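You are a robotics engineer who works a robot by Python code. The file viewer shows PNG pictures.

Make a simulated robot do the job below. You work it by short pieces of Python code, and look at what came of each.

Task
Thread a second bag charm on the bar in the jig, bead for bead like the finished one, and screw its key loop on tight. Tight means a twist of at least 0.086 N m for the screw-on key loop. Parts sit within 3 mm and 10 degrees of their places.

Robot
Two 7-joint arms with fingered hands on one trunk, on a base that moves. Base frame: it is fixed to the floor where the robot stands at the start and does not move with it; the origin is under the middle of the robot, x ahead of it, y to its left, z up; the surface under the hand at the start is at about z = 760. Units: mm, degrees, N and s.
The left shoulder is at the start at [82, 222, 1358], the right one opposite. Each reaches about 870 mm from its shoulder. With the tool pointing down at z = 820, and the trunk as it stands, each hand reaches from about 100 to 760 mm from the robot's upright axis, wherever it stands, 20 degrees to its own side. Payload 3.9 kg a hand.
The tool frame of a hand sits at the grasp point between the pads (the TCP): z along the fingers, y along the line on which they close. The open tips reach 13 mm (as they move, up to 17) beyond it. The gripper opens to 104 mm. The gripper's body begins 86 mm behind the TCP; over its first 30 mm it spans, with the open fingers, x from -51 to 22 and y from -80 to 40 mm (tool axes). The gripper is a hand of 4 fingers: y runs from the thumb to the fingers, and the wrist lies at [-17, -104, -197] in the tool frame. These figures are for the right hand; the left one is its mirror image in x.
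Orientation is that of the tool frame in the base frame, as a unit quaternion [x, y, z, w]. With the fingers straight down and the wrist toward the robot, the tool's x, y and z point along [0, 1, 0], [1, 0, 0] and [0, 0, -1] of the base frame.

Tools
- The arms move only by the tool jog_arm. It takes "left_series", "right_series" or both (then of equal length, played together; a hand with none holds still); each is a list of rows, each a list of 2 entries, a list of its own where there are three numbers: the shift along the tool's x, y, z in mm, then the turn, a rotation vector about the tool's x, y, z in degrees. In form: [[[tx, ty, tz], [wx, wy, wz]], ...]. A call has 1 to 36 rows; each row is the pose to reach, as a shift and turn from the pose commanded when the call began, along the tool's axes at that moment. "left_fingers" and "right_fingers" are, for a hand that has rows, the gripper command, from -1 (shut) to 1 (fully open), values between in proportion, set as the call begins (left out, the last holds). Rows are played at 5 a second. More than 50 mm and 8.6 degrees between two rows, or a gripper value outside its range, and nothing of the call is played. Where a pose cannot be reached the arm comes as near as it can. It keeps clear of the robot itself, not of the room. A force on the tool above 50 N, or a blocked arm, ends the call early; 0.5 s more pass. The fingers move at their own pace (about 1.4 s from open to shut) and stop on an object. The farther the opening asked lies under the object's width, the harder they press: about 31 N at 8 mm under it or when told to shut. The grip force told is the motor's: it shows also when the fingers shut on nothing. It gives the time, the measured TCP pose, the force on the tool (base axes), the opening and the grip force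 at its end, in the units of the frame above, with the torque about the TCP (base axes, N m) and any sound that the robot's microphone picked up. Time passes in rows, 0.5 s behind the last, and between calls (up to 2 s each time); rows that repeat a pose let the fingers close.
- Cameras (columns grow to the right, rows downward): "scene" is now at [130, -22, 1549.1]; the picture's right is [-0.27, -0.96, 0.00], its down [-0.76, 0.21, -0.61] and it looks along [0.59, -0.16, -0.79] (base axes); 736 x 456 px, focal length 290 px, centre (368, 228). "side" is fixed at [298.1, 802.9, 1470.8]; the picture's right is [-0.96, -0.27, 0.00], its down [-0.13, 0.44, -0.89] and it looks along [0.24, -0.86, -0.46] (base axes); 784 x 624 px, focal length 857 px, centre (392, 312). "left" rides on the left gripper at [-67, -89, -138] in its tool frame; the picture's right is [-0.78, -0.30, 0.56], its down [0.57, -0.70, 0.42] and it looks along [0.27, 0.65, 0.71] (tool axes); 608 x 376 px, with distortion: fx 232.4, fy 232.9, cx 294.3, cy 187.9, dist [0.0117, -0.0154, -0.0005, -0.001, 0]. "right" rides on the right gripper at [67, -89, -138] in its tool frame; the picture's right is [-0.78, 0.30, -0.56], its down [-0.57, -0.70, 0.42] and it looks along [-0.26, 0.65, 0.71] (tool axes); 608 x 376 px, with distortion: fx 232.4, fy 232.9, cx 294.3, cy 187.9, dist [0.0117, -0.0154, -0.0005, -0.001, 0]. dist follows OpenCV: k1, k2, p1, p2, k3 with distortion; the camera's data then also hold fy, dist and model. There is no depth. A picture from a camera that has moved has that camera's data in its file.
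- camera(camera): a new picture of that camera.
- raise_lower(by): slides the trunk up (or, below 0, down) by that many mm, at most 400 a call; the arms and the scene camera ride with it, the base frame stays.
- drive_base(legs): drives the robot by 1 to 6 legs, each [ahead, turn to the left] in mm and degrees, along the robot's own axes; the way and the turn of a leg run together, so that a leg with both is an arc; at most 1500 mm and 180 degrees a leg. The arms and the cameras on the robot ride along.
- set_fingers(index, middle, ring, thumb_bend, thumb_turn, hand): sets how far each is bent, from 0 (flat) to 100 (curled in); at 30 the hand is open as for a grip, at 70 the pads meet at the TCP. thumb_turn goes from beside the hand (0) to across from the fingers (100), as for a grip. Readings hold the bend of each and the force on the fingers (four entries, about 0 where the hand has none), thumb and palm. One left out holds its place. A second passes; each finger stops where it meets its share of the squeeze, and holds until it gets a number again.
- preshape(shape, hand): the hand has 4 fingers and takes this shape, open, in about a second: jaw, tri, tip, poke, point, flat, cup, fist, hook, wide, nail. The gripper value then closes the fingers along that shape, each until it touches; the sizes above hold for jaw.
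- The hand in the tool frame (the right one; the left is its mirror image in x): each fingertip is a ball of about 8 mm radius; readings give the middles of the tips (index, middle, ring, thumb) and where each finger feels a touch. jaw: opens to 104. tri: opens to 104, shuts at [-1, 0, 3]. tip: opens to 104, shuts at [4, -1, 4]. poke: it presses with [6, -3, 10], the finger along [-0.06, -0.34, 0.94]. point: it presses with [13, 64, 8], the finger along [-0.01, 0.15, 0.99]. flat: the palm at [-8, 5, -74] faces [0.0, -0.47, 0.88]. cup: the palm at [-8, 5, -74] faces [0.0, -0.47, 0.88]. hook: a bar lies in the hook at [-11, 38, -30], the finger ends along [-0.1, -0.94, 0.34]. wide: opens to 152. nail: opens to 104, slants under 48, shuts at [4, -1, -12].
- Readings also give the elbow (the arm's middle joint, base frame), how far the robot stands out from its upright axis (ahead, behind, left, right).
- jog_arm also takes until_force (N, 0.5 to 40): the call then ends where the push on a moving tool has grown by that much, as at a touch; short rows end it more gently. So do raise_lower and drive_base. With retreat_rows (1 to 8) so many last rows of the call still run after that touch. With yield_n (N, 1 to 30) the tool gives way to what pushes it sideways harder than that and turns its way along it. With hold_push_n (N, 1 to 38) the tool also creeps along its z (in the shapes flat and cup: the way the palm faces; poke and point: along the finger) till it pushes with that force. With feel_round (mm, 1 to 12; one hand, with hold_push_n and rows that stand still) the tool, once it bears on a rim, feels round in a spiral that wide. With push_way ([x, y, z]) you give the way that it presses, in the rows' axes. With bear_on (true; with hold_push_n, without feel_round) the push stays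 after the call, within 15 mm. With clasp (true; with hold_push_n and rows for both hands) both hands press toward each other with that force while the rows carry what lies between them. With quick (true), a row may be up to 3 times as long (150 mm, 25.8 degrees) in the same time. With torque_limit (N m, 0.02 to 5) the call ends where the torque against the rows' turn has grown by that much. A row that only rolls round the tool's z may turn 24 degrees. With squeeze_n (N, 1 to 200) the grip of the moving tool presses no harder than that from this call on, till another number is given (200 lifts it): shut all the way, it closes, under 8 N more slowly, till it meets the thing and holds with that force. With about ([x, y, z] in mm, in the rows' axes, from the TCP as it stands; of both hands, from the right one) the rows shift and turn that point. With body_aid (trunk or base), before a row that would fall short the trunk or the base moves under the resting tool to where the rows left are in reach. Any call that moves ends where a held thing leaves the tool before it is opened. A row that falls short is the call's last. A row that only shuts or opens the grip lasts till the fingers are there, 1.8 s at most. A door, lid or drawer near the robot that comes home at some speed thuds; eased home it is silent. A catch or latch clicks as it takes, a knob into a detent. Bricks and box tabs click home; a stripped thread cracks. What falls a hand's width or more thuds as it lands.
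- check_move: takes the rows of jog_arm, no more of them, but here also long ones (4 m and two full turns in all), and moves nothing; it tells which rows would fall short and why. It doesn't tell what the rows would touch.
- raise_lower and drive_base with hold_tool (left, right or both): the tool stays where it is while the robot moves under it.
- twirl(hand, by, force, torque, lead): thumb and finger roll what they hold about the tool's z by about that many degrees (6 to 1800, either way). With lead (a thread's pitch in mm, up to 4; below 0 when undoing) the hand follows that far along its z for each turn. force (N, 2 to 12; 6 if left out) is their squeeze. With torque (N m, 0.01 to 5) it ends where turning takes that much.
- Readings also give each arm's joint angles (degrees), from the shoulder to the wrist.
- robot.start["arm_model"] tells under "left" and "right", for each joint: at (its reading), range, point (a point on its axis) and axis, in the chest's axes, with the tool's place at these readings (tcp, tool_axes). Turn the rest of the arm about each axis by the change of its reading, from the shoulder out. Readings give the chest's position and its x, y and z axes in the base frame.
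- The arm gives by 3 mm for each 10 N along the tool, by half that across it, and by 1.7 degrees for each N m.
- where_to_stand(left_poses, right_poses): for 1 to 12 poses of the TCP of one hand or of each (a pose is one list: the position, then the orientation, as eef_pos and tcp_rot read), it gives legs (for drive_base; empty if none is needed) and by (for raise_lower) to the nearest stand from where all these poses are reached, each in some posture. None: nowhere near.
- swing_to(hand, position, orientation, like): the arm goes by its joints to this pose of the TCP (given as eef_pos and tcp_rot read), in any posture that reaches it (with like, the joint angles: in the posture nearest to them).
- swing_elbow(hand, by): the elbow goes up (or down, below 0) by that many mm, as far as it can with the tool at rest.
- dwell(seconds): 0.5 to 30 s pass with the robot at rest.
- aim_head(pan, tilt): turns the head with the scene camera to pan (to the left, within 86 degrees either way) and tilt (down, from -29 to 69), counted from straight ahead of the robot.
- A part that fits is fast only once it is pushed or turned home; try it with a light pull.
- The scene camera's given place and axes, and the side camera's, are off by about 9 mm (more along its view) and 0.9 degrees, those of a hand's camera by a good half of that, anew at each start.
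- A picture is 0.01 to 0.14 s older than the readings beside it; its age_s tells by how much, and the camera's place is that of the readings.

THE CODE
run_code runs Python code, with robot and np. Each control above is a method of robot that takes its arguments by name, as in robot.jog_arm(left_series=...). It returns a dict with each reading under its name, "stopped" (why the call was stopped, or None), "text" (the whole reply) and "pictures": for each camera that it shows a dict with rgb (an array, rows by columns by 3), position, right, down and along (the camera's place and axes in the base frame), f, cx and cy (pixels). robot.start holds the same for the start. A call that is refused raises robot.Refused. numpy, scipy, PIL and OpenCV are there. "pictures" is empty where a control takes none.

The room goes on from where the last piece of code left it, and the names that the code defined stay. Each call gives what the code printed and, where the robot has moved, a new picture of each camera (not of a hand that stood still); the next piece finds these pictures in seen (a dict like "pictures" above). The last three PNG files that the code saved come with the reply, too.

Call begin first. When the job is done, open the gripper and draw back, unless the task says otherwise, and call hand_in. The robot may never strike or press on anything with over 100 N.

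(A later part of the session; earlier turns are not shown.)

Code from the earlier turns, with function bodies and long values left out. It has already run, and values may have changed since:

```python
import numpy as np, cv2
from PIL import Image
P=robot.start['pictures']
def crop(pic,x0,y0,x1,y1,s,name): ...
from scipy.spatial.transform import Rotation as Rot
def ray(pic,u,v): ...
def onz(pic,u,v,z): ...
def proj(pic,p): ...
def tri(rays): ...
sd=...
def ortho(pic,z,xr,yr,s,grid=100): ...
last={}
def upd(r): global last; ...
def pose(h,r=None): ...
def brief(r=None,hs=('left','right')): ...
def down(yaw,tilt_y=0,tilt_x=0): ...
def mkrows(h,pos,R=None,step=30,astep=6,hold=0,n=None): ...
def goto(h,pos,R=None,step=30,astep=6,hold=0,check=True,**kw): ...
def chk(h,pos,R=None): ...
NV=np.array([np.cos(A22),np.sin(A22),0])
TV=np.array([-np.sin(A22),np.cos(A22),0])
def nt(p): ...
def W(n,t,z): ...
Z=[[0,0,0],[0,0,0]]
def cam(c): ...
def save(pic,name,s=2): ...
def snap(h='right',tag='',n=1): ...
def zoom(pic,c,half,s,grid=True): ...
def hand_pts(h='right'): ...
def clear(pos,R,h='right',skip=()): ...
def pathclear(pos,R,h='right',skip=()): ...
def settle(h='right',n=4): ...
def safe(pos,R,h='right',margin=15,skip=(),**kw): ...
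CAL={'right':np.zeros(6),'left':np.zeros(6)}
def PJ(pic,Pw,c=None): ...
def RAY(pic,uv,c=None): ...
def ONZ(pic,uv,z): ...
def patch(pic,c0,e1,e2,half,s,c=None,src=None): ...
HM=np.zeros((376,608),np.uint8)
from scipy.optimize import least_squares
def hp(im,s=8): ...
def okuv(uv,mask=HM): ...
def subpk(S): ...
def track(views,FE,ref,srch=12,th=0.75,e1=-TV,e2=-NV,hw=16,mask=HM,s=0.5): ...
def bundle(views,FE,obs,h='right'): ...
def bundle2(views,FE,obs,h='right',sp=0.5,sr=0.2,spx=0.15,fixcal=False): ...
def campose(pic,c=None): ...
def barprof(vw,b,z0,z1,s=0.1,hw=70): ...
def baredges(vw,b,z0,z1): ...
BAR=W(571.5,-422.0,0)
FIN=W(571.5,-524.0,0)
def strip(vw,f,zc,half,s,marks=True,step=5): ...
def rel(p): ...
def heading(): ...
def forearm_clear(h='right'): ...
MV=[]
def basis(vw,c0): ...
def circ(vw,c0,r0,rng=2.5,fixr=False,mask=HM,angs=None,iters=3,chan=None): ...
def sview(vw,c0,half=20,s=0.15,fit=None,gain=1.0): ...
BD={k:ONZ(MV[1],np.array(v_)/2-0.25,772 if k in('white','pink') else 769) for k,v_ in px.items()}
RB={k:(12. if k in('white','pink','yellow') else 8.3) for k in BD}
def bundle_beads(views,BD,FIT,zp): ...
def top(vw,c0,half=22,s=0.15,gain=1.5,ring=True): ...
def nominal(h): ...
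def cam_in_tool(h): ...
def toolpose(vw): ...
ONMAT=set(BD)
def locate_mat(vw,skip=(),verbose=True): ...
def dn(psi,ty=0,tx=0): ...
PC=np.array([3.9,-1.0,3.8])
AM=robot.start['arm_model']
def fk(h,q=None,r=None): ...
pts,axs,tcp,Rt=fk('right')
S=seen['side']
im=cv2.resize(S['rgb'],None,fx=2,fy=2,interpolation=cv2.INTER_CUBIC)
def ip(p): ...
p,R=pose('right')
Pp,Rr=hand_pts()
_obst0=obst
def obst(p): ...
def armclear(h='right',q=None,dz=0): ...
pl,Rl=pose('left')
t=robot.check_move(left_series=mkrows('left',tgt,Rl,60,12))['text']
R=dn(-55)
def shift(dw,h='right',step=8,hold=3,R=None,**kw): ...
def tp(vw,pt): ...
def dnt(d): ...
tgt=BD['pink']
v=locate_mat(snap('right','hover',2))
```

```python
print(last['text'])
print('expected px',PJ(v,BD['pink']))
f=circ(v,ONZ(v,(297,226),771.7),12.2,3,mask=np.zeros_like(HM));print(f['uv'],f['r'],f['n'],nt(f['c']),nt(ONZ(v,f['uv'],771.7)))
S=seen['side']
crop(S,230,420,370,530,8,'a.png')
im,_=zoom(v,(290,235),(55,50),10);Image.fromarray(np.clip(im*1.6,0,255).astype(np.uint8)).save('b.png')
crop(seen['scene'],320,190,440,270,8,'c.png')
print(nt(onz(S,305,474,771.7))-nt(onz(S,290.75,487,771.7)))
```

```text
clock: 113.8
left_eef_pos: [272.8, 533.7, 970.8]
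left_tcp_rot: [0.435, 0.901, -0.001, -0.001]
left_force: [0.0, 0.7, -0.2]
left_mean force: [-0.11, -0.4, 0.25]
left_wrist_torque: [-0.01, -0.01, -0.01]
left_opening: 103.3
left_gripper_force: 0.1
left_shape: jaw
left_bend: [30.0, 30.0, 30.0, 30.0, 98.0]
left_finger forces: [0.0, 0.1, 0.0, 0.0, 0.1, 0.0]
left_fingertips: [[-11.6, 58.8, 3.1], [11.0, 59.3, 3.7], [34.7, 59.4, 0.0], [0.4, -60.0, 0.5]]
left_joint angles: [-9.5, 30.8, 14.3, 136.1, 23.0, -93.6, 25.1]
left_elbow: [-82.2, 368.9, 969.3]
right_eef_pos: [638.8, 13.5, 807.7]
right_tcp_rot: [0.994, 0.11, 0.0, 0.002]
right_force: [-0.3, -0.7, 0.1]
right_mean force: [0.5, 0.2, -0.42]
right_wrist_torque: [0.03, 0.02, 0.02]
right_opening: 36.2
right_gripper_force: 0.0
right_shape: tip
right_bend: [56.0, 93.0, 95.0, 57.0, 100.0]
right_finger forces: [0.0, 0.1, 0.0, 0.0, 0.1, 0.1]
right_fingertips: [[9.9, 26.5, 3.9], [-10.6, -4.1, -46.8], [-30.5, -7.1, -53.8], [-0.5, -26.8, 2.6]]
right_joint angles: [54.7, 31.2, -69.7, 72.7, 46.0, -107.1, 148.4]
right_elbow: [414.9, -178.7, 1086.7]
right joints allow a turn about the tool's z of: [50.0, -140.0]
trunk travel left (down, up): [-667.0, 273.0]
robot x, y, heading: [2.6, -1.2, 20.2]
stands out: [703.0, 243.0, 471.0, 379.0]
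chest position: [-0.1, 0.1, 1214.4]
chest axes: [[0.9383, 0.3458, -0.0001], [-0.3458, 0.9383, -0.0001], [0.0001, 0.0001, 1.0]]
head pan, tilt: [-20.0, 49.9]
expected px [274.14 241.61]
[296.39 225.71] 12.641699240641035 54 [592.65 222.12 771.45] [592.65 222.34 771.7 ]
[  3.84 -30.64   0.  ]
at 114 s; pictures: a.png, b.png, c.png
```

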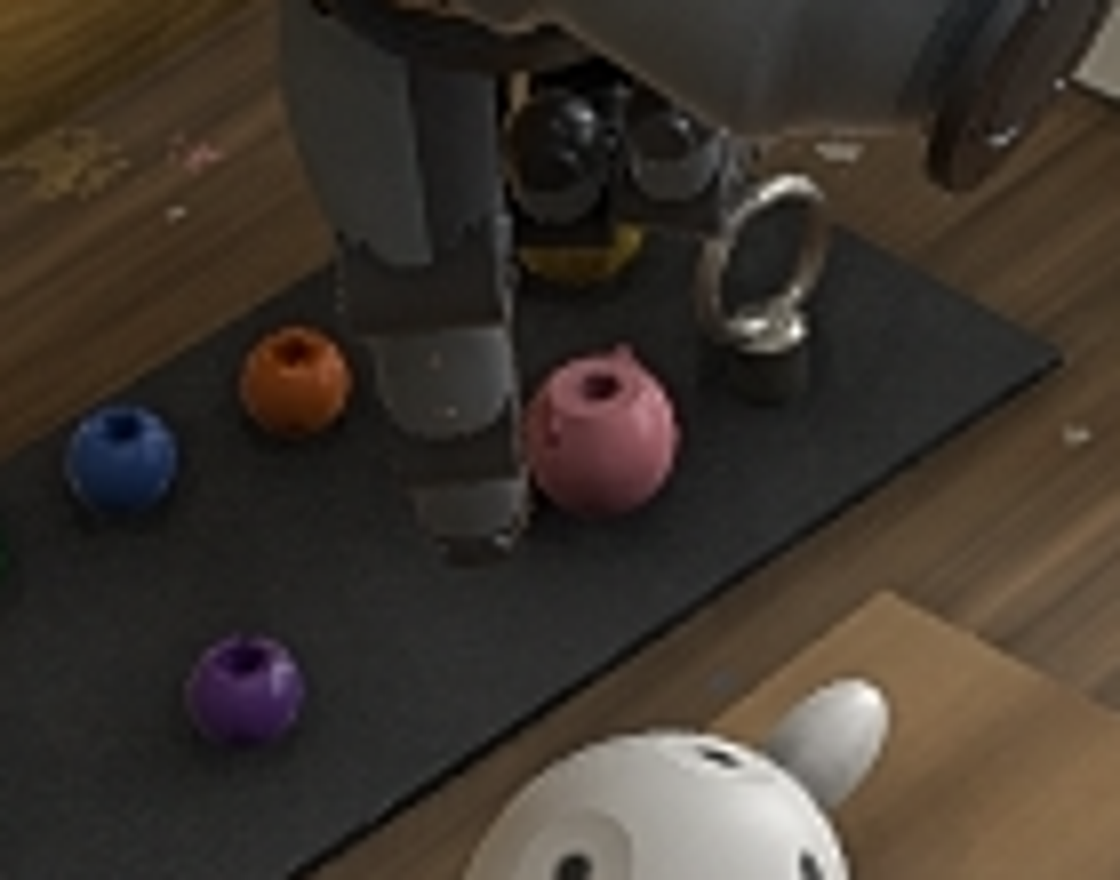

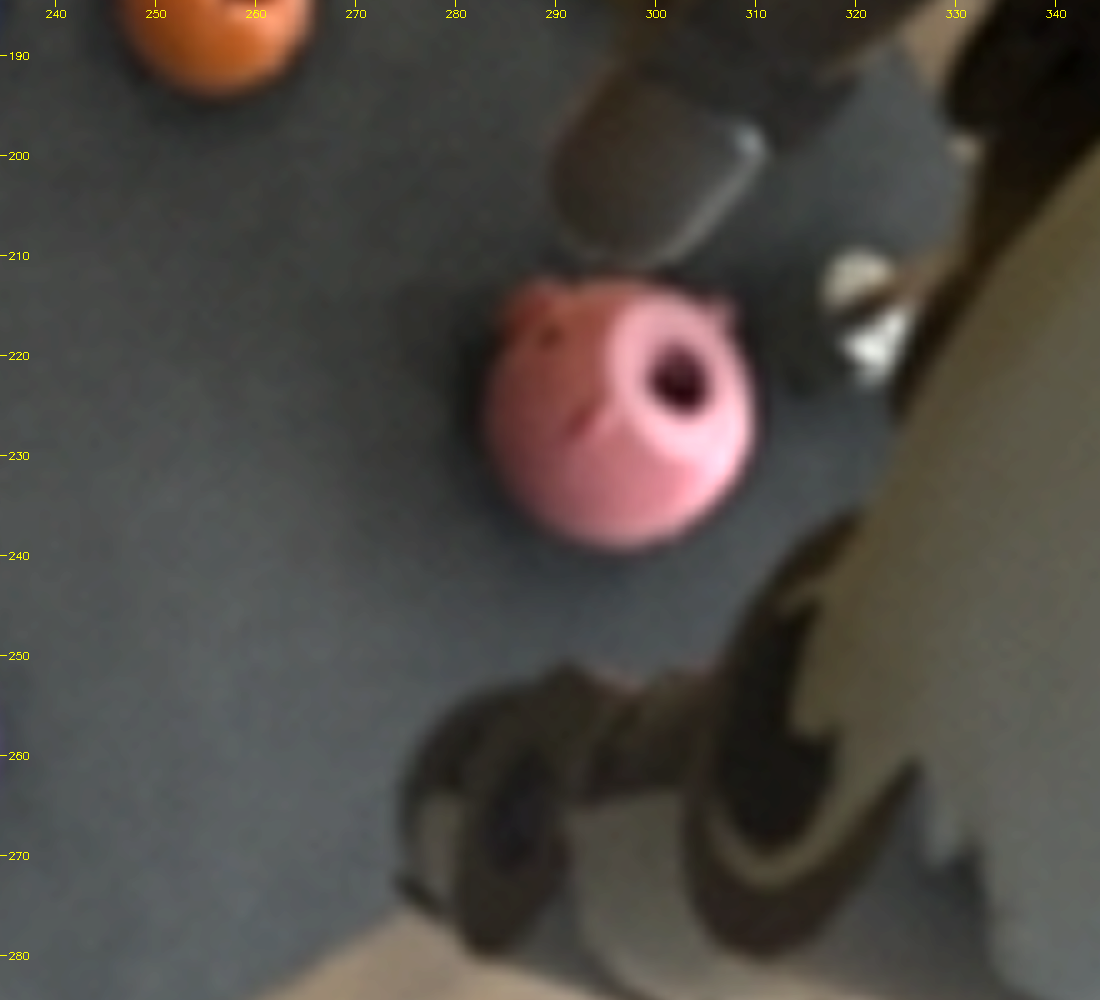

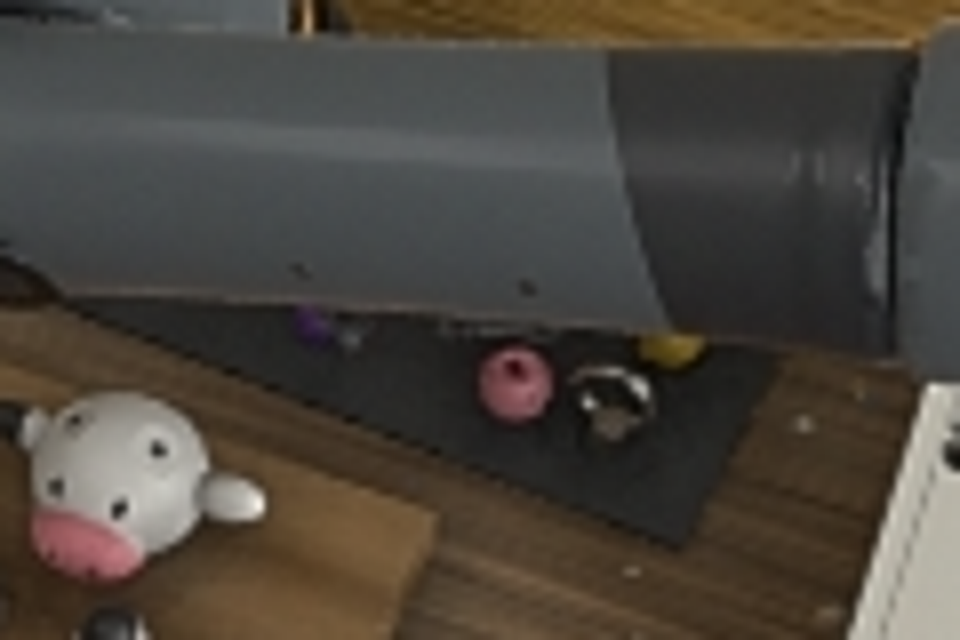

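```python
BD['pink']=ONZ(v,f['uv'],771.7)
shift(np.array([0,0,40.]),step=10)
safe(W(590,170,850),dn(-25),step=20,astep=5,hold=3); va=locate_mat(snap('right','mat',3))
safe(W(585,190,850),dn(15),step=20,astep=5,hold=3); vb=locate_mat(snap('right','mat',3))
print(armclear())
for k in BD:
    fs=[(vw,circ(vw,BD[k],RB[k],3)) for vw in (va,vb)]
    print(k,[dnt(ONZ(vw,f['uv'],BD[k][2])-BD[k]) for vw,f in fs if f])
save(va,'a.png');save(vb,'b.png')
LP=W(587,185,762)
Image.fromarray(np.hstack([np.clip(strip(vw,LP,785,(110,180),0.2)*1.5,0,255).astype(np.uint8) for vw in (MV[0],MV[1],MV[2],va,vb)])).save('c.png')
```

```text
locate ['white', 'purple', 'yellow', 'blue', 'green', 'pink', 'orange'] d [ 1.   -0.28  0.27  0.08  0.01 -0.05] res 0.5305795717412138
locate ['white', 'purple', 'yellow', 'blue', 'pink', 'orange'] d [ 0.86  0.88 -0.52 -0.05  0.01  0.03] res 0.39180838478853275
{'sign': 109, 'board': 158, 'back': 182, 'table': 203}
white [array([-0.14,  0.03,  0.  ]), array([-0.21, -0.03,  0.  ])]
green [array([ 0.11, -0.1 ,  0.  ]), array([0.21, 0.06, 0.  ])]
blue [array([ 0.  , -0.03,  0.  ]), array([0.07, 0.11, 0.  ])]
orange [array([-0.14, -0.03,  0.  ]), array([0.13, 0.09, 0.  ])]
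purple [array([0.17, 0.04, 0.  ]), array([ 0.12, -0.25,  0.  ])]
pink [array([0.19, 0.49, 0.  ]), array([0.08, 0.42, 0.  ])]
yellow [array([-0.07, -0.23,  0.  ]), array([-0.11, -0.08,  0.  ])]
at 120 s; pictures: scene, right, side, a.png, b.png, c.png
```

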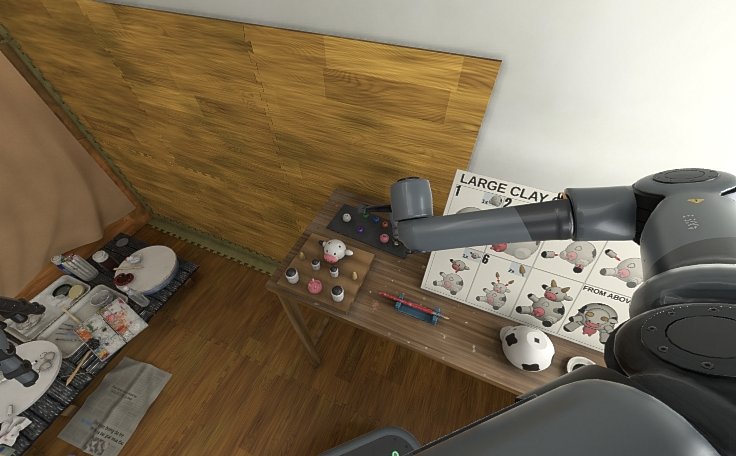

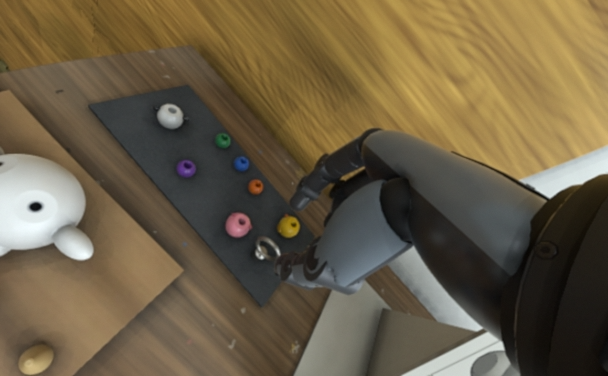

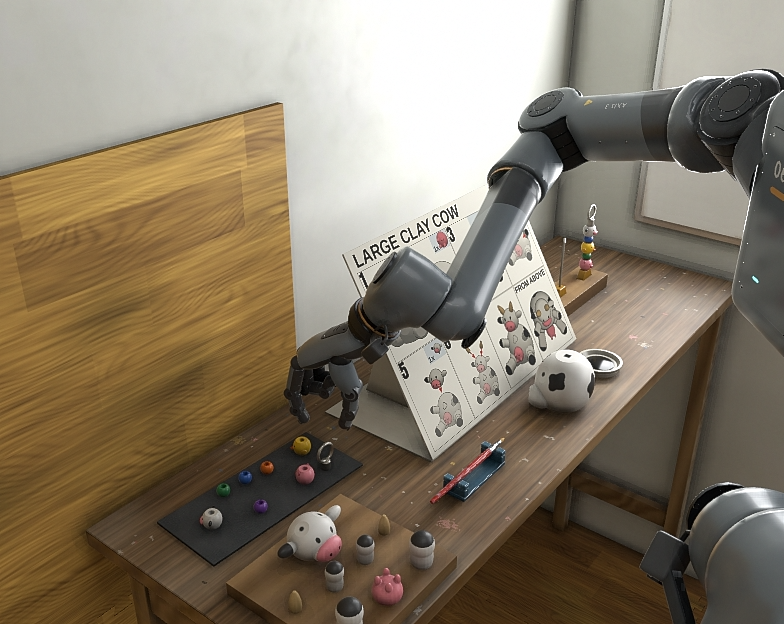

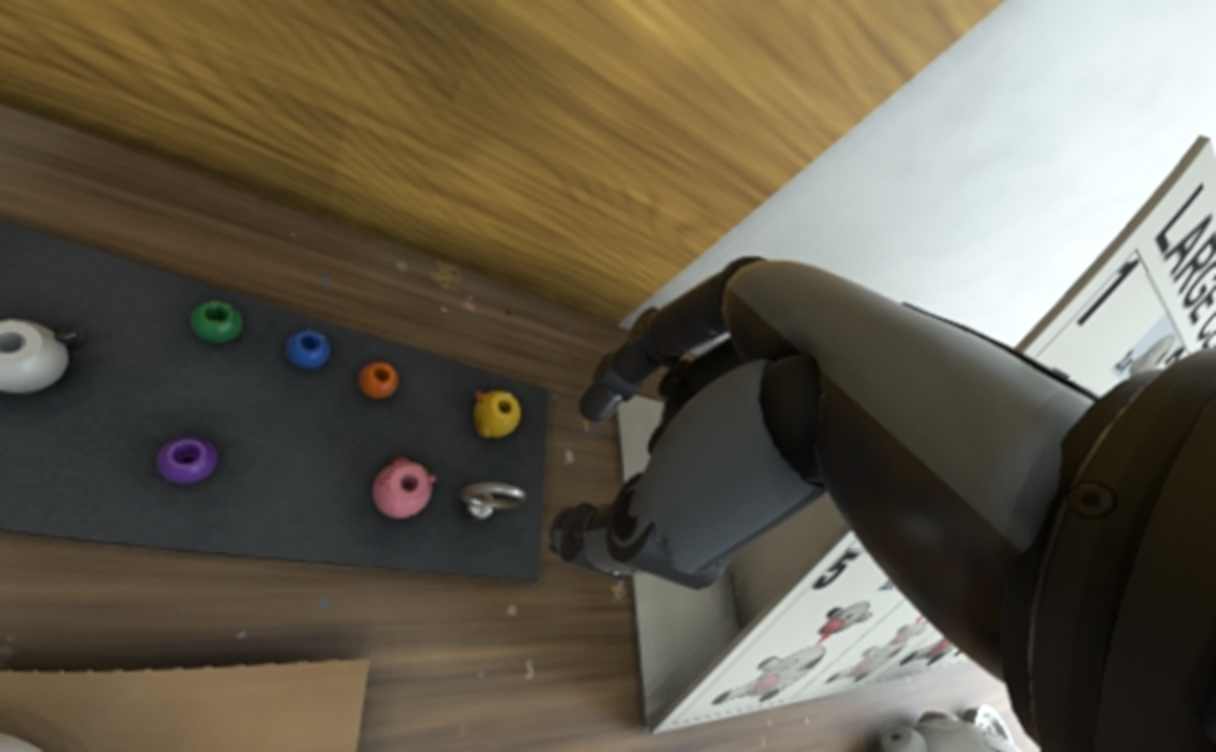

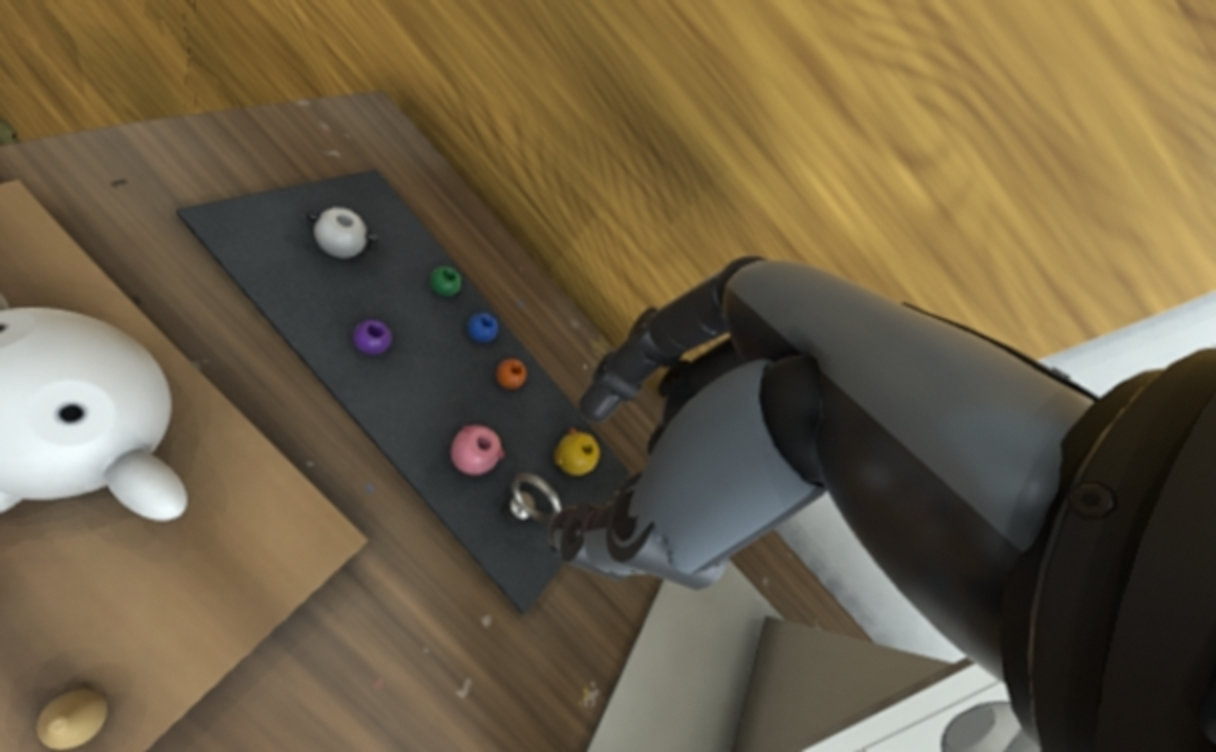

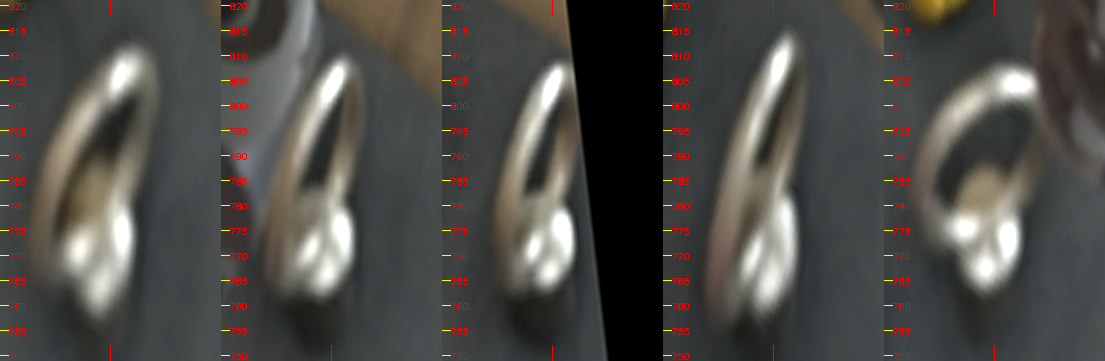

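```python
BD['pink']=BD['pink']+W(0.15,0.5,0)
S0=dict(P['side']);S0['fy']=S0['f'];S0['dist']=np.zeros(5);S0['hand']='side';CAL['side']=np.zeros(6)
def sidepic(pic=None):
    s=dict(pic if pic is not None else cam('side'));s['fy']=s['f'];s['dist']=np.zeros(5);s['hand']='side';return s
pts3=[BD[k] for k in ('white','green','blue','orange','yellow','purple')]+[W(589.77,253.44,771.75),BAR+[0,0,897.5],FIN+[0,0,811],FIN+[0,0,846]]
pts2=[np.array(sd[k])-0.5+0.125 for k in ('white','green','blue','orange','yellow','purple','pink')]+[np.array([520+312/7,190+336/7])-0.43,np.array([520+461/7,190+520/7])-0.43,np.array([520+472/7,190+405/7])-0.43]
s=least_squares(lambda c:np.r_[(PJ(S0,np.array(pts3),c)-np.array(pts2)).ravel()/0.4,c[:3]/9,c[3:]/0.9],np.zeros(6));CAL['side']=s.x;print(s.x,s.fun[:-6]*0.4)
Sn=sidepic();p,R=toolpose(vb);ims=[]
for x in (5,-11,-33):
    im,_=patch(Sn,p+R.apply([x,0,-50]),-R.apply([0,1,0]),R.apply([0,0,1]),(230,200),0.4);im=np.clip(im*1.5,0,255).astype(np.uint8)
    for z_ in range(-120,30,10):
        i=int(200+(z_+50)/0.4);cv2.line(im,(0,i),(460 if z_ in(-30,0) else 10,i),(255,255,0));cv2.putText(im,str(z_),(10,i+4),0,0.35,(255,0,0))
    for y_ in range(-80,90,20):
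        j=int(230-y_/0.4);cv2.line(im,(j,0),(j,10),(255,255,0));cv2.putText(im,str(y_),(j-8,20),0,0.35,(255,0,0))
    for q in last['right_fingertips']:
        if abs(q[0]-x)<7: cv2.circle(im,(int(230-q[1]/0.4),int(200+(q[2]+50)/0.4)),20,(0,255,255))
    ims.append(im)
Image.fromarray(np.hstack(ims)).save('a.png')
print(R.inv().apply(campose(Sn)[0]-p))
```

```text
[ 9.52  3.31 -9.64 -0.3   0.23 -0.15] [-0.84 -0.03  0.06 -0.22  0.03 -0.3   0.2   0.13  0.78 -0.3  -0.05  0.36  0.17  0.32 -0.21  0.24 -0.29  0.28  0.18 -0.51]
[ 807.58 -424.8  -623.32]
at 120 s; pictures: a.png
```

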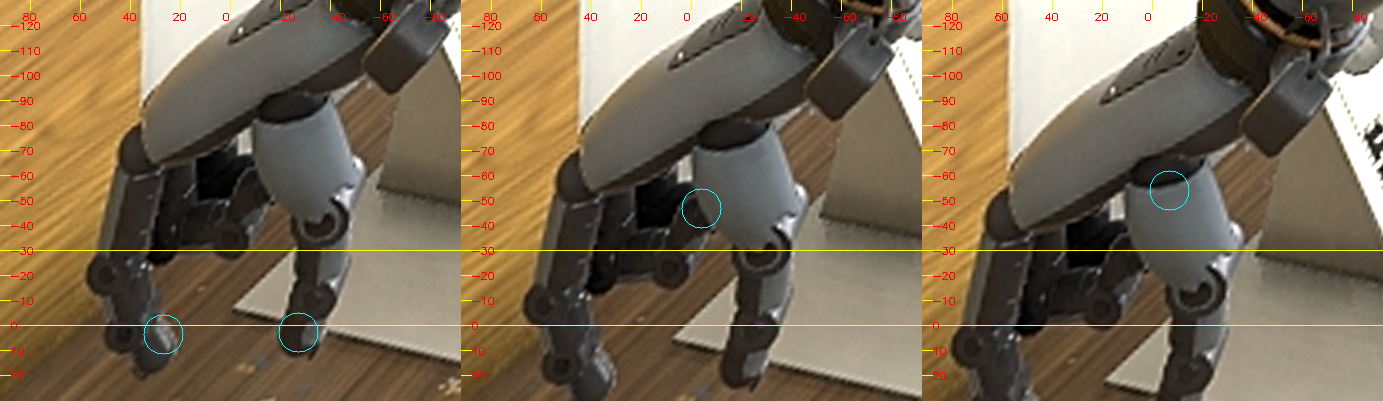

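```python
from scipy.ndimage import map_coordinates
def ringpts(c,hd,Rr=14.0,n=48,a0=-60,a1=240):
    a=np.radians(np.linspace(a0,a1,n));u=W(np.cos(np.radians(hd)),np.sin(np.radians(hd)),0)
    return np.array(c)+Rr*(np.cos(a)[:,None]*u+np.sin(a)[:,None]*np.array([0,0,1.]))
LV=[MV[0],MV[1],MV[2],va,vb,Sn]
G=[cv2.GaussianBlur(np.minimum(vw['rgb'].astype(np.float32)[...,0],150),(0,0),0.8) for vw in LV]
def sc(x):
    pts=ringpts(W(x[0],x[1],x[2]),x[3],x[4]);t=0
    for vw,g in zip(LV,G):
        uv=PJ(vw,pts);t+=map_coordinates(g,[uv[:,1],uv[:,0]],order=1).mean()
    return -t
from scipy.optimize import minimize
best=min((minimize(sc,[588,187,789,h0,14],method='Nelder-Mead',options=dict(initial_simplex=np.array([588,187,789,h0,14])+np.r_[np.zeros((1,5)),np.diag([2,2,2,8,1])])) for h0 in (80,100,120)),key=lambda s:s.fun)
print(best.x,best.fun);LOOP=best.x.copy()
ims=[]
for vw in LV:
    c0=W(*LOOP[:3]);o,d,D,e1,e2=basis(vw,c0);im=sview(vw,c0,25,0.2,dict(pts=ringpts(c0,LOOP[3],LOOP[4])),1.5);ims.append(im)
Image.fromarray(np.hstack(ims)).save('a.png')
def caps(op=36):
    d=(op-36)/2
    ch=[([(10,26.5+d,4),(10,37+d*.8,-7),(10,43+d*.5,-30),(10,33,-75)],9),([(-11,-4,-47),(-11,5,-29),(-11,33,-28),(-11,33,-75)],9),([(-30,-7,-54),(-32,0,-35),(-34,28,-32),(-35,30,-78)],9),([(0,-27-d,3),(0,-37-d*.8,-13),(0,-39-d*.5,-43)],10),([(0,-33,-55),(0,-30,-75)],20)]
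    Pp=[];Rr=[]
    for c,r_ in ch:
        c=np.array(c,float)
        for a,b in zip(c[:-1],c[1:]):
            for s in np.linspace(0,1,7): Pp.append(a+s*(b-a));Rr.append(r_)
    return np.array(Pp),np.array(Rr)
def smallclear(pos,R,op,skip):
    Pp,Rr=caps(op);Q=pos+R.apply(Pp);out={}
    for k in ONMAT:
        if k not in skip: out[k]=(np.linalg.norm(Q-BD[k],axis=1)-Rr).min()-RB[k]-(5 if k=='white' else 2 if RB[k]>10 else 0)
    if 'loop' not in skip:
        rp=ringpts(W(*LOOP[:3]),LOOP[3],LOOP[4],48,0,360)
        out['loop']=(np.linalg.norm(Q[:,None]-rp[None],axis=2)-Rr[:,None]).min()-1.7
    return {k:round(float(x),1) for k,x in sorted(out.items(),key=lambda a:a[1])[:2]}
PA=np.array([0.21,0.978,0.0])
def dnp(psi,tilt=0): return dn(psi)*Rot.from_rotvec(PA*tilt,degrees=True)
for tilt in (0,-12,-22):
    for psi in (-40,-25,-10,5,20,35):
        R=dnp(psi,tilt);pos=BD['pink']-R.apply(PC)
        print(tilt,psi,smallclear(pos,R,34,['pink']),robot.check_move(right_series=mkrows('right',pos,R,60,12))['text'][:20])
```

```text
[586.18 184.21 789.46 123.31  10.52] -598.3754272460938
0 -40 {'loop': -1.6, 'yellow': 6.9} every row is in reac
0 -25 {'loop': -1.1, 'yellow': 13.5} every row is in reac
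0 -10 {'loop': 0.3, 'orange': 9.9} every row is in reac
0 5 {'loop': 4.4, 'orange': 5.6} every row is in reac
0 20 {'orange': 7.0, 'loop': 11.1} every row is in reac
0 35 {'loop': 3.2, 'orange': 13.4} every row is in reac
-12 -40 {'loop': 6.1, 'yellow': 8.2} every row is in reac
-12 -25 {'loop': 8.2, 'yellow': 15.5} every row is in reac
-12 -10 {'orange': 8.6, 'loop': 9.3} every row is in reac
-12 5 {'orange': 5.5, 'loop': 11.1} every row is in reac
-12 20 {'orange': 8.3, 'loop': 12.7} every row is in reac
-12 35 {'loop': 5.5, 'orange': 15.2} every row is in reac
-22 -40 {'yellow': 9.2, 'loop': 13.8} every row is in reac
-22 -25 {'orange': 14.2, 'loop': 16.1} every row is in reac
-22 -10 {'orange': 7.5, 'loop': 16.9} every row is in reac
-22 5 {'orange': 5.4, 'loop': 17.4} every row is in reac
-22 20 {'orange': 9.2, 'loop': 13.3} every row is in reac
-22 35 {'loop': 6.9, 'orange': 16.3} every row is in reac
at 120 s; pictures: scene, side, a.png
```

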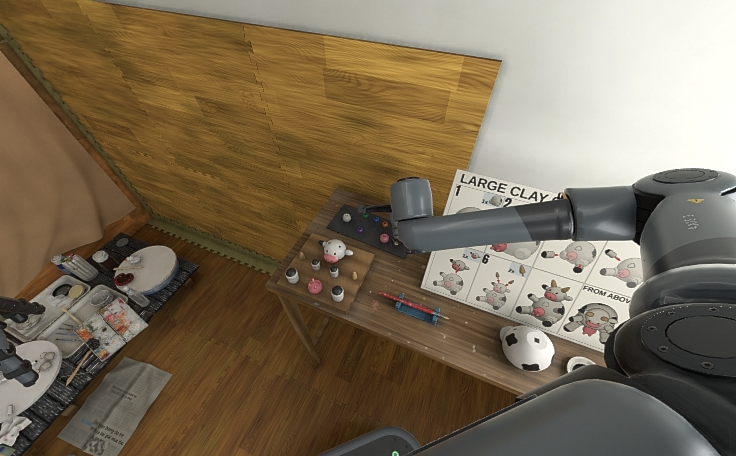

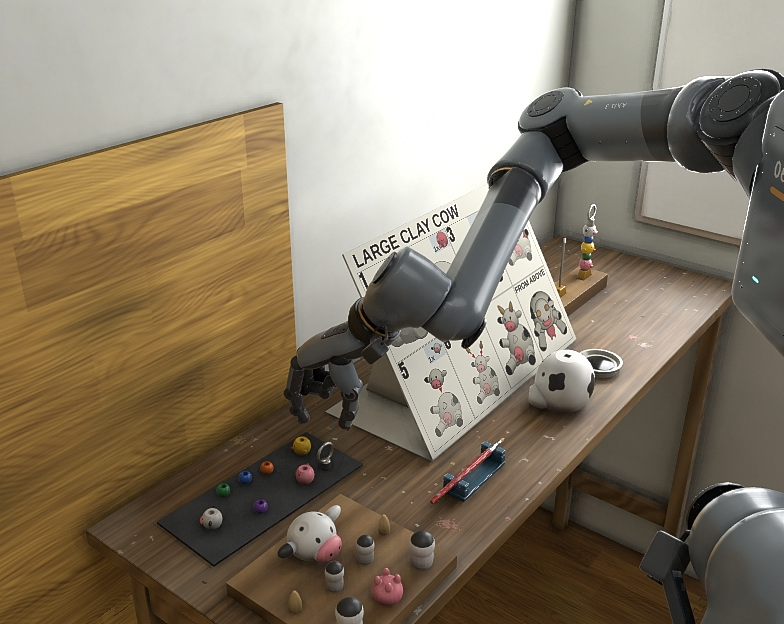

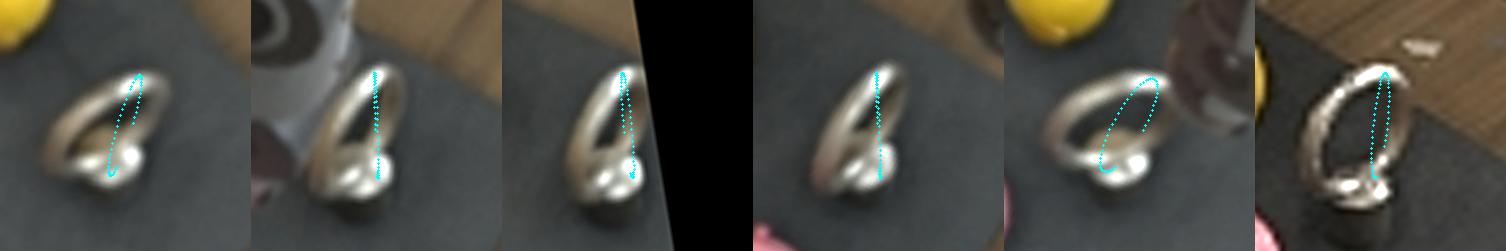

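```python
def ridge(vw,cl=110):
    g=np.minimum(vw['rgb'].astype(np.float32)[...,0],cl);return cv2.GaussianBlur(g,(0,0),0.7)-cv2.GaussianBlur(g,(0,0),2.5)
G=[ridge(vw) for vw in LV]
def sc2(x): return sc([x[0],x[1],x[2],x[3],13.5])
def sc(x):
    pts=ringpts(W(x[0],x[1],x[2]),x[3],x[4],48,-30,210);t=0
    for vw,g in zip(LV,G):
        uv=PJ(vw,pts);t+=map_coordinates(g,[uv[:,1],uv[:,0]],order=1).mean()
    return -t
best=min((minimize(sc2,[n0,187,788,h0],method='Nelder-Mead',options=dict(initial_simplex=np.array([n0,187,788,h0])+np.r_[np.zeros((1,4)),np.diag([2,2,2,6])])) for h0 in (75,90,105) for n0 in (587,590)),key=lambda s:s.fun)
print(best.x,best.fun);LOOP=np.r_[best.x,13.5]
ims=[]
for vw in LV:
    c0=W(*LOOP[:3]);im=sview(vw,c0,25,0.2,dict(pts=ringpts(c0,LOOP[3],LOOP[4])),1.5);ims.append(im)
Image.fromarray(np.hstack(ims)).save('a.png')
for tilt in (-15,-22,-28):
    for psi in (-40,-30,-20,-10):
        R=dnp(psi,tilt);pos=BD['pink']-R.apply(PC)
        print(tilt,psi,smallclear(pos,R,34,['pink']),{k:round(x) for k,x in clear(pos,R).items() if x<60})
```

```text
[589.41 186.51 787.46  90.27] -84.67436981201172
-15 -40 {'loop': 6.3, 'yellow': 8.5} {'table': -1, 'cowhead': 40}
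-15 -30 {'loop': 7.1, 'yellow': 13.2} {'table': -1, 'cowhead': 40}
-15 -20 {'loop': 8.0, 'orange': 12.7} {'table': -1, 'cowhead': 31, 'board': 57}
-15 -10 {'orange': 8.3, 'loop': 8.5} {'table': -1, 'cowhead': 22, 'board': 44}
-22 -40 {'yellow': 9.2, 'loop': 10.8} {'table': -1, 'cowhead': 38}
-22 -30 {'loop': 11.9, 'yellow': 14.2} {'table': -1, 'cowhead': 36}
-22 -20 {'orange': 11.6, 'loop': 12.8} {'table': -1, 'cowhead': 24, 'board': 51}
-22 -10 {'orange': 7.5, 'loop': 13.3} {'table': -1, 'cowhead': 10, 'board': 33}
-28 -40 {'yellow': 9.8, 'loop': 14.9} {'table': -1, 'cowhead': 37}
-28 -30 {'yellow': 15.0, 'orange': 15.8} {'table': -1, 'cowhead': 33}
-28 -20 {'orange': 10.6, 'loop': 16.9} {'table': -1, 'cowhead': 18, 'board': 45}
-28 -10 {'orange': 6.7, 'loop': 17.4} {'table': -1, 'cowhead': 1, 'board': 24}
at 120 s; pictures: a.png
```

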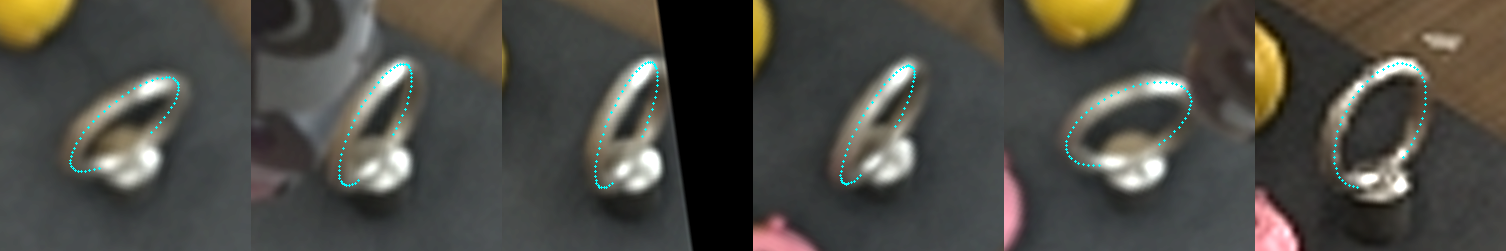

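```python
NOM_=np.zeros_like(HM)
def refind(vw,k,mask=HM):
    f=circ(vw,BD[k],RB[k],3,mask=mask)
    if f is None or f['n']<30: print('!! not found',k,f and f['n']);return None
    p=ONZ(vw,f['uv'],BD[k][2]);print(k,'moved',dnt(p-BD[k]),'r',round(f['r'],2),'n',f['n']);return p
R=dnp(-30,-22);tgt=BD['pink']
safe(tgt-R.apply(PC)+[0,0,60],R,step=15,astep=4,hold=3)
r=upd(robot.jog_arm(right_series=[Z]*3,right_fingers=-0.32))
v=locate_mat(snap('right','hover',2));refind(v,'pink');print(dnt(tp(v,PC)-tgt),armclear(),armclear(dz=-60),last['right_joint angles'],last['right_fingertips'])
shift(tgt+[0,0,25]-tp(v,PC),step=5)
v=locate_mat(snap('right','hover',2));refind(v,'pink');print(dnt(tp(v,PC)-tgt),armclear())
save(v,'a.png')
```

```text
locate ['white', 'purple', 'yellow', 'blue', 'green', 'pink', 'orange'] d [-0.49  0.22 -0.2  -0.01 -0.2   0.03] res 0.3025860581713573
pink moved [ 0.08 -0.1   0.  ] r 12.52 n 59
[-0.65  1.25 60.71] {'cowhead': 117, 'board': 123, 'sign': 139, 'back': 147} {'cowhead': 58, 'board': 63, 'sign': 109, 'table': 133} [59.4, 34.0, -75.7, 74.1, 47.2, -111.7, 116.7] [[8.5, 25.0, 3.8], [-10.6, -4.1, -46.8], [-30.5, -7.1, -53.8], [0.1, -27.1, 2.8]]
locate ['white', 'purple', 'blue', 'green', 'pink', 'orange'] d [-0.94 -0.17  0.46 -0.04 -0.23  0.11] res 0.42547885039567745
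pink moved [ 0.06 -0.52  0.  ] r 12.58 n 66
[ 0.28  0.72 25.48] {'cowhead': 82, 'board': 87, 'sign': 134, 'back': 146}
at 126 s; pictures: scene, right, side, a.png
```

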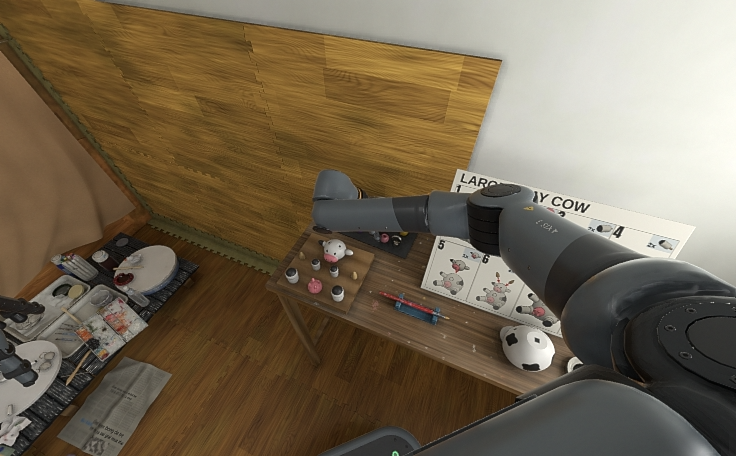

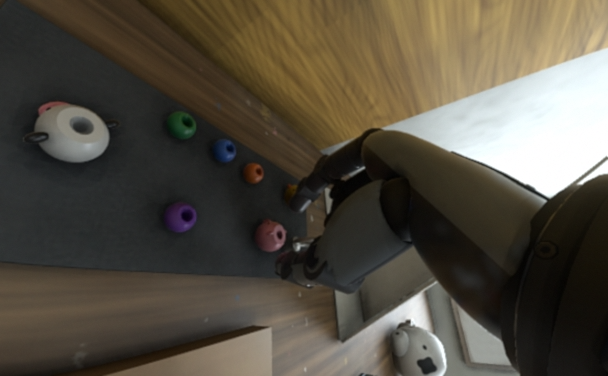

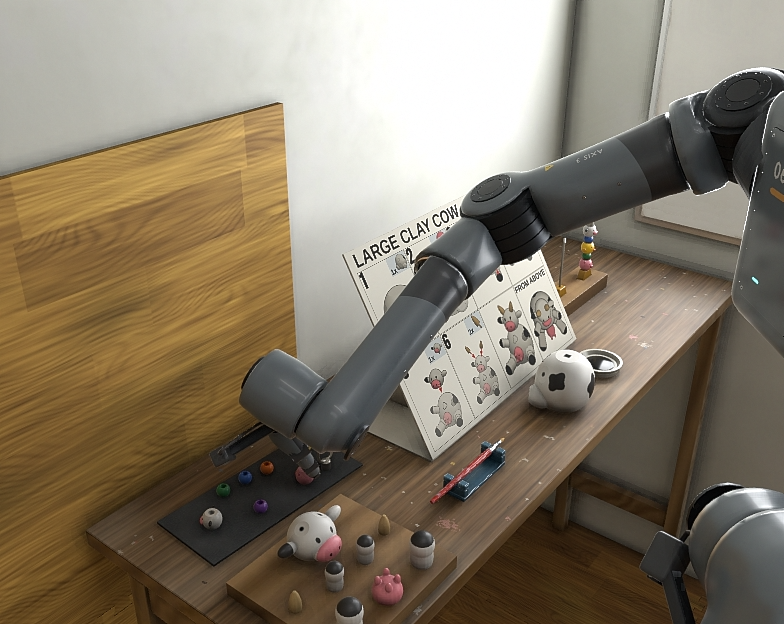

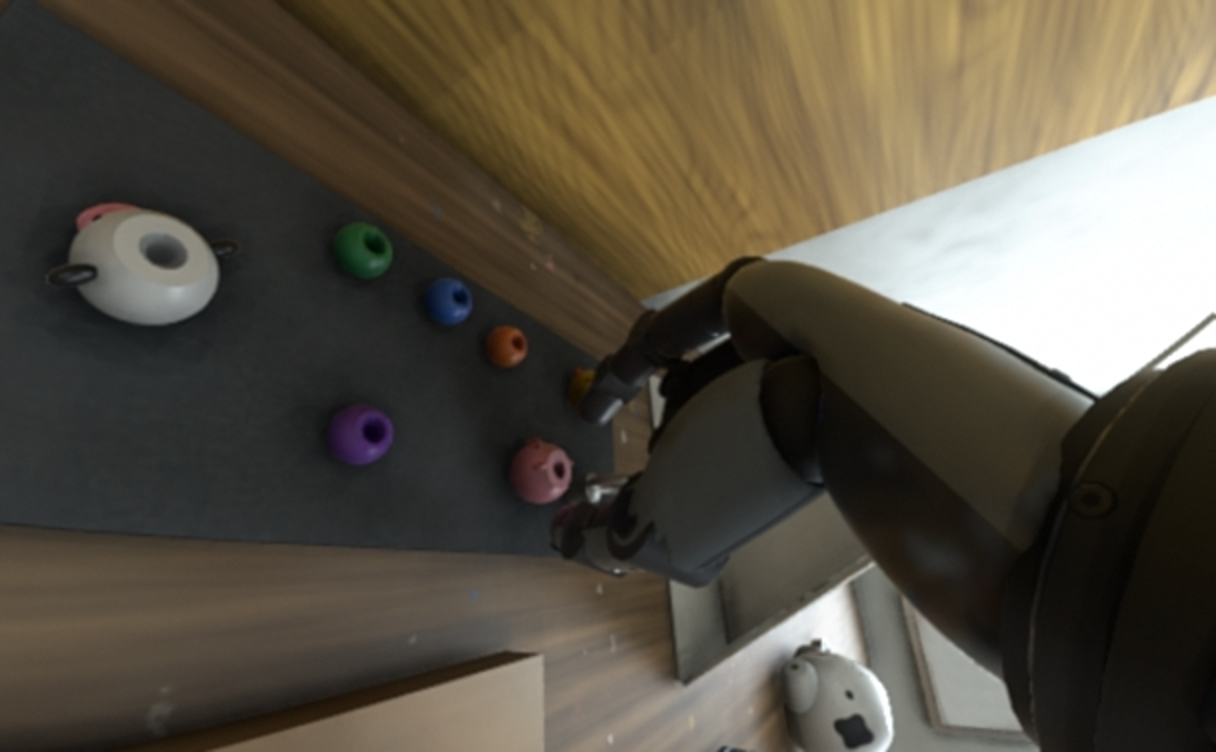

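```python
shift(tgt+[0,0,0.8]-tp(v,PC),step=4,until_force=3)
settle(n=2)
v=locate_mat(snap('right','grasp',2),skip=['pink']);print(dnt(tp(v,PC)-tgt),last['right_force'],last['right_finger forces'])
def handzoom(vw,name=None,marks=True,gain=1.6,extra=()):
    im,(x0,y0,s)=zoom(vw,(297,232),(50,45),9);im=np.clip(im*gain,0,255).astype(np.uint8)
    p,R=toolpose(vw)
    def ip(q):
        uv=PJ(vw,q);return (int((uv[0]-x0+0.5)*s),int((uv[1]-y0+0.5)*s))
    if marks:
        for i in (0,3):
            q=p+R.apply(vw['tips'][i]);D=np.linalg.norm(q-campose(vw)[0]);cv2.circle(im,ip(q),int(8*vw['f']/D*s),(0,255,255))
        cv2.drawMarker(im,ip(p+R.apply((vw['tips'][0]+vw['tips'][3])/2)),(0,255,255),0,10)
    for q in extra: cv2.drawMarker(im,ip(q),(255,0,0),0,10)
    if name: Image.fromarray(im).save(name)
    return im
handzoom(v,'a.png',extra=[tgt]);refind(v,'pink',NOM_)
```

```text
STOP stopped in row 8 (right hand): the force on the tool changed by as much as was asked; the commanded pose now lies on the row's line, as far along as the tool got
locate ['white', 'purple', 'green', 'orange'] d [-0.76  1.01  0.6  -0.   -0.14 -0.05] res 0.15356140372307436
[-0.08 -0.89  2.56] [0.1, 0.3, 0.1] [0.0, 0.1, 0.0, 0.1, 0.0, 0.0]
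pink moved [-0.08 -0.52  0.  ] r 12.67 n 59
at 130 s; pictures: scene, right, side, a.png
```

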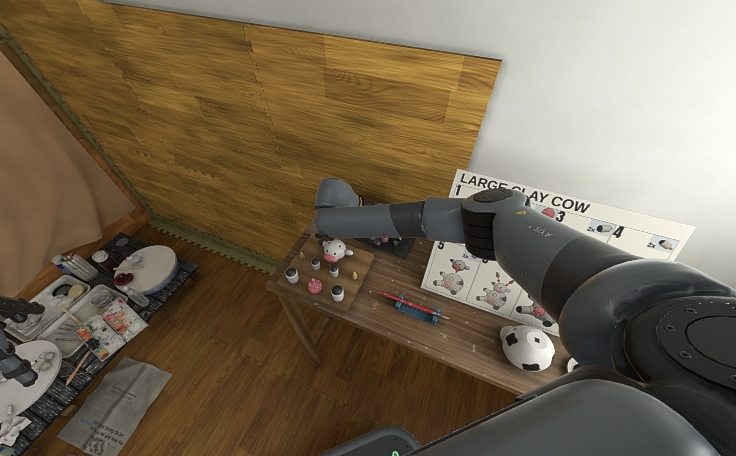

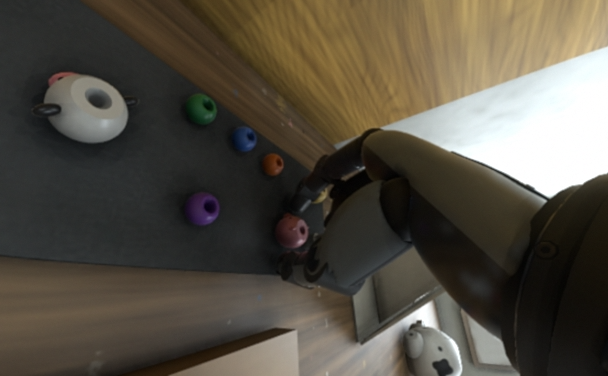

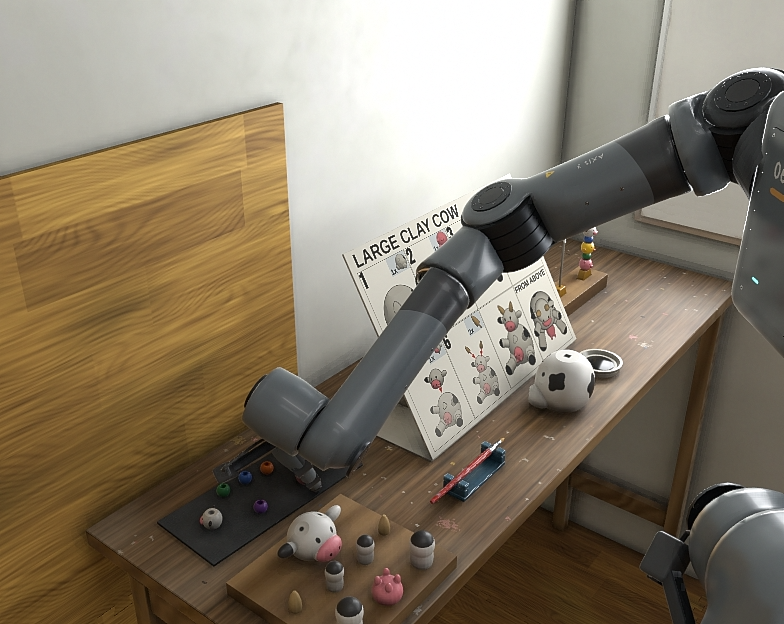

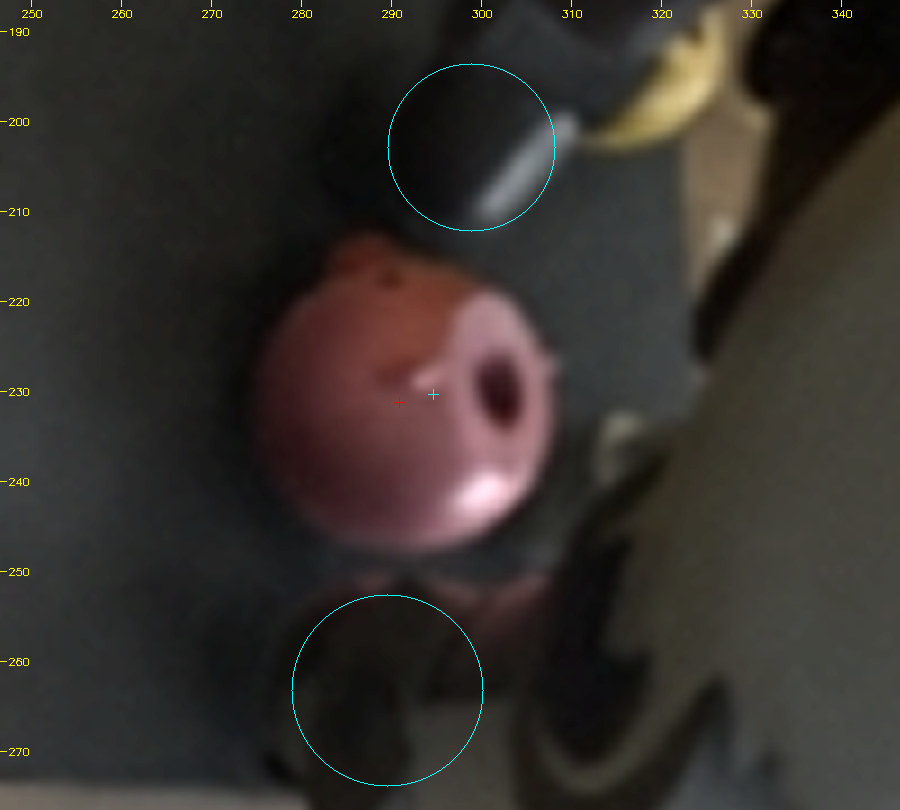

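```python
v0=v
r=upd(robot.jog_arm(right_series=[Z]*8,right_fingers=-1,squeeze_n=4))
print(r['text'][r['text'].index('right_eef'):r['text'].index('trunk')])
v=locate_mat(snap('right','closed',2),skip=['pink']);print(dnt(tp(v,PC)-tgt))
refind(v,'pink',NOM_)
Image.fromarray(np.hstack([handzoom(v0,extra=[tgt]),handzoom(v,extra=[tgt])])).save('a.png')
```

```text
right_eef_pos: [632.7, -20.3, 779.6]
right_tcp_rot: [0.929, 0.318, -0.165, 0.096]
right_force: [0.2, -1.1, 0.1]
right_mean force: [0.19, -0.18, -0.05]
right_wrist_torque: [0.06, -0.01, -0.02]
right_opening: 17.4
right_gripper_force: 4.0
right_shape: tip
right_bend: [64.0, 98.0, 100.0, 63.0, 100.0]
right_finger forces: [4.2, 0.0, 0.0, 0.0, 4.1, 0.0]
right_fingertips: [[7.6, 15.1, 3.4], [-11.7, -2.4, -52.9], [-29.6, -6.9, -60.7], [0.6, -19.3, 3.0]]
right_touch: [[6.1, 8.9, 4.2], -, -, [1.7, -13.4, 3.5]]
right_joint angles: [57.4, 28.9, -79.9, 64.7, 46.1, -104.4, 117.0]
right_elbow: [412.8, -160.0, 1090.2]
right joints allow a turn about the tool's z of: [20.0, -160.0]

locate ['white', 'purple', 'blue', 'green', 'orange'] d [-0.64  0.85  1.03  0.02 -0.13 -0.07] res 0.1965656801399973
[ 0.18 -1.2   2.53]
pink moved [-0.32 -0.79  0.  ] r 12.82 n 49
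at 132 s; pictures: scene, right, side, a.png
```

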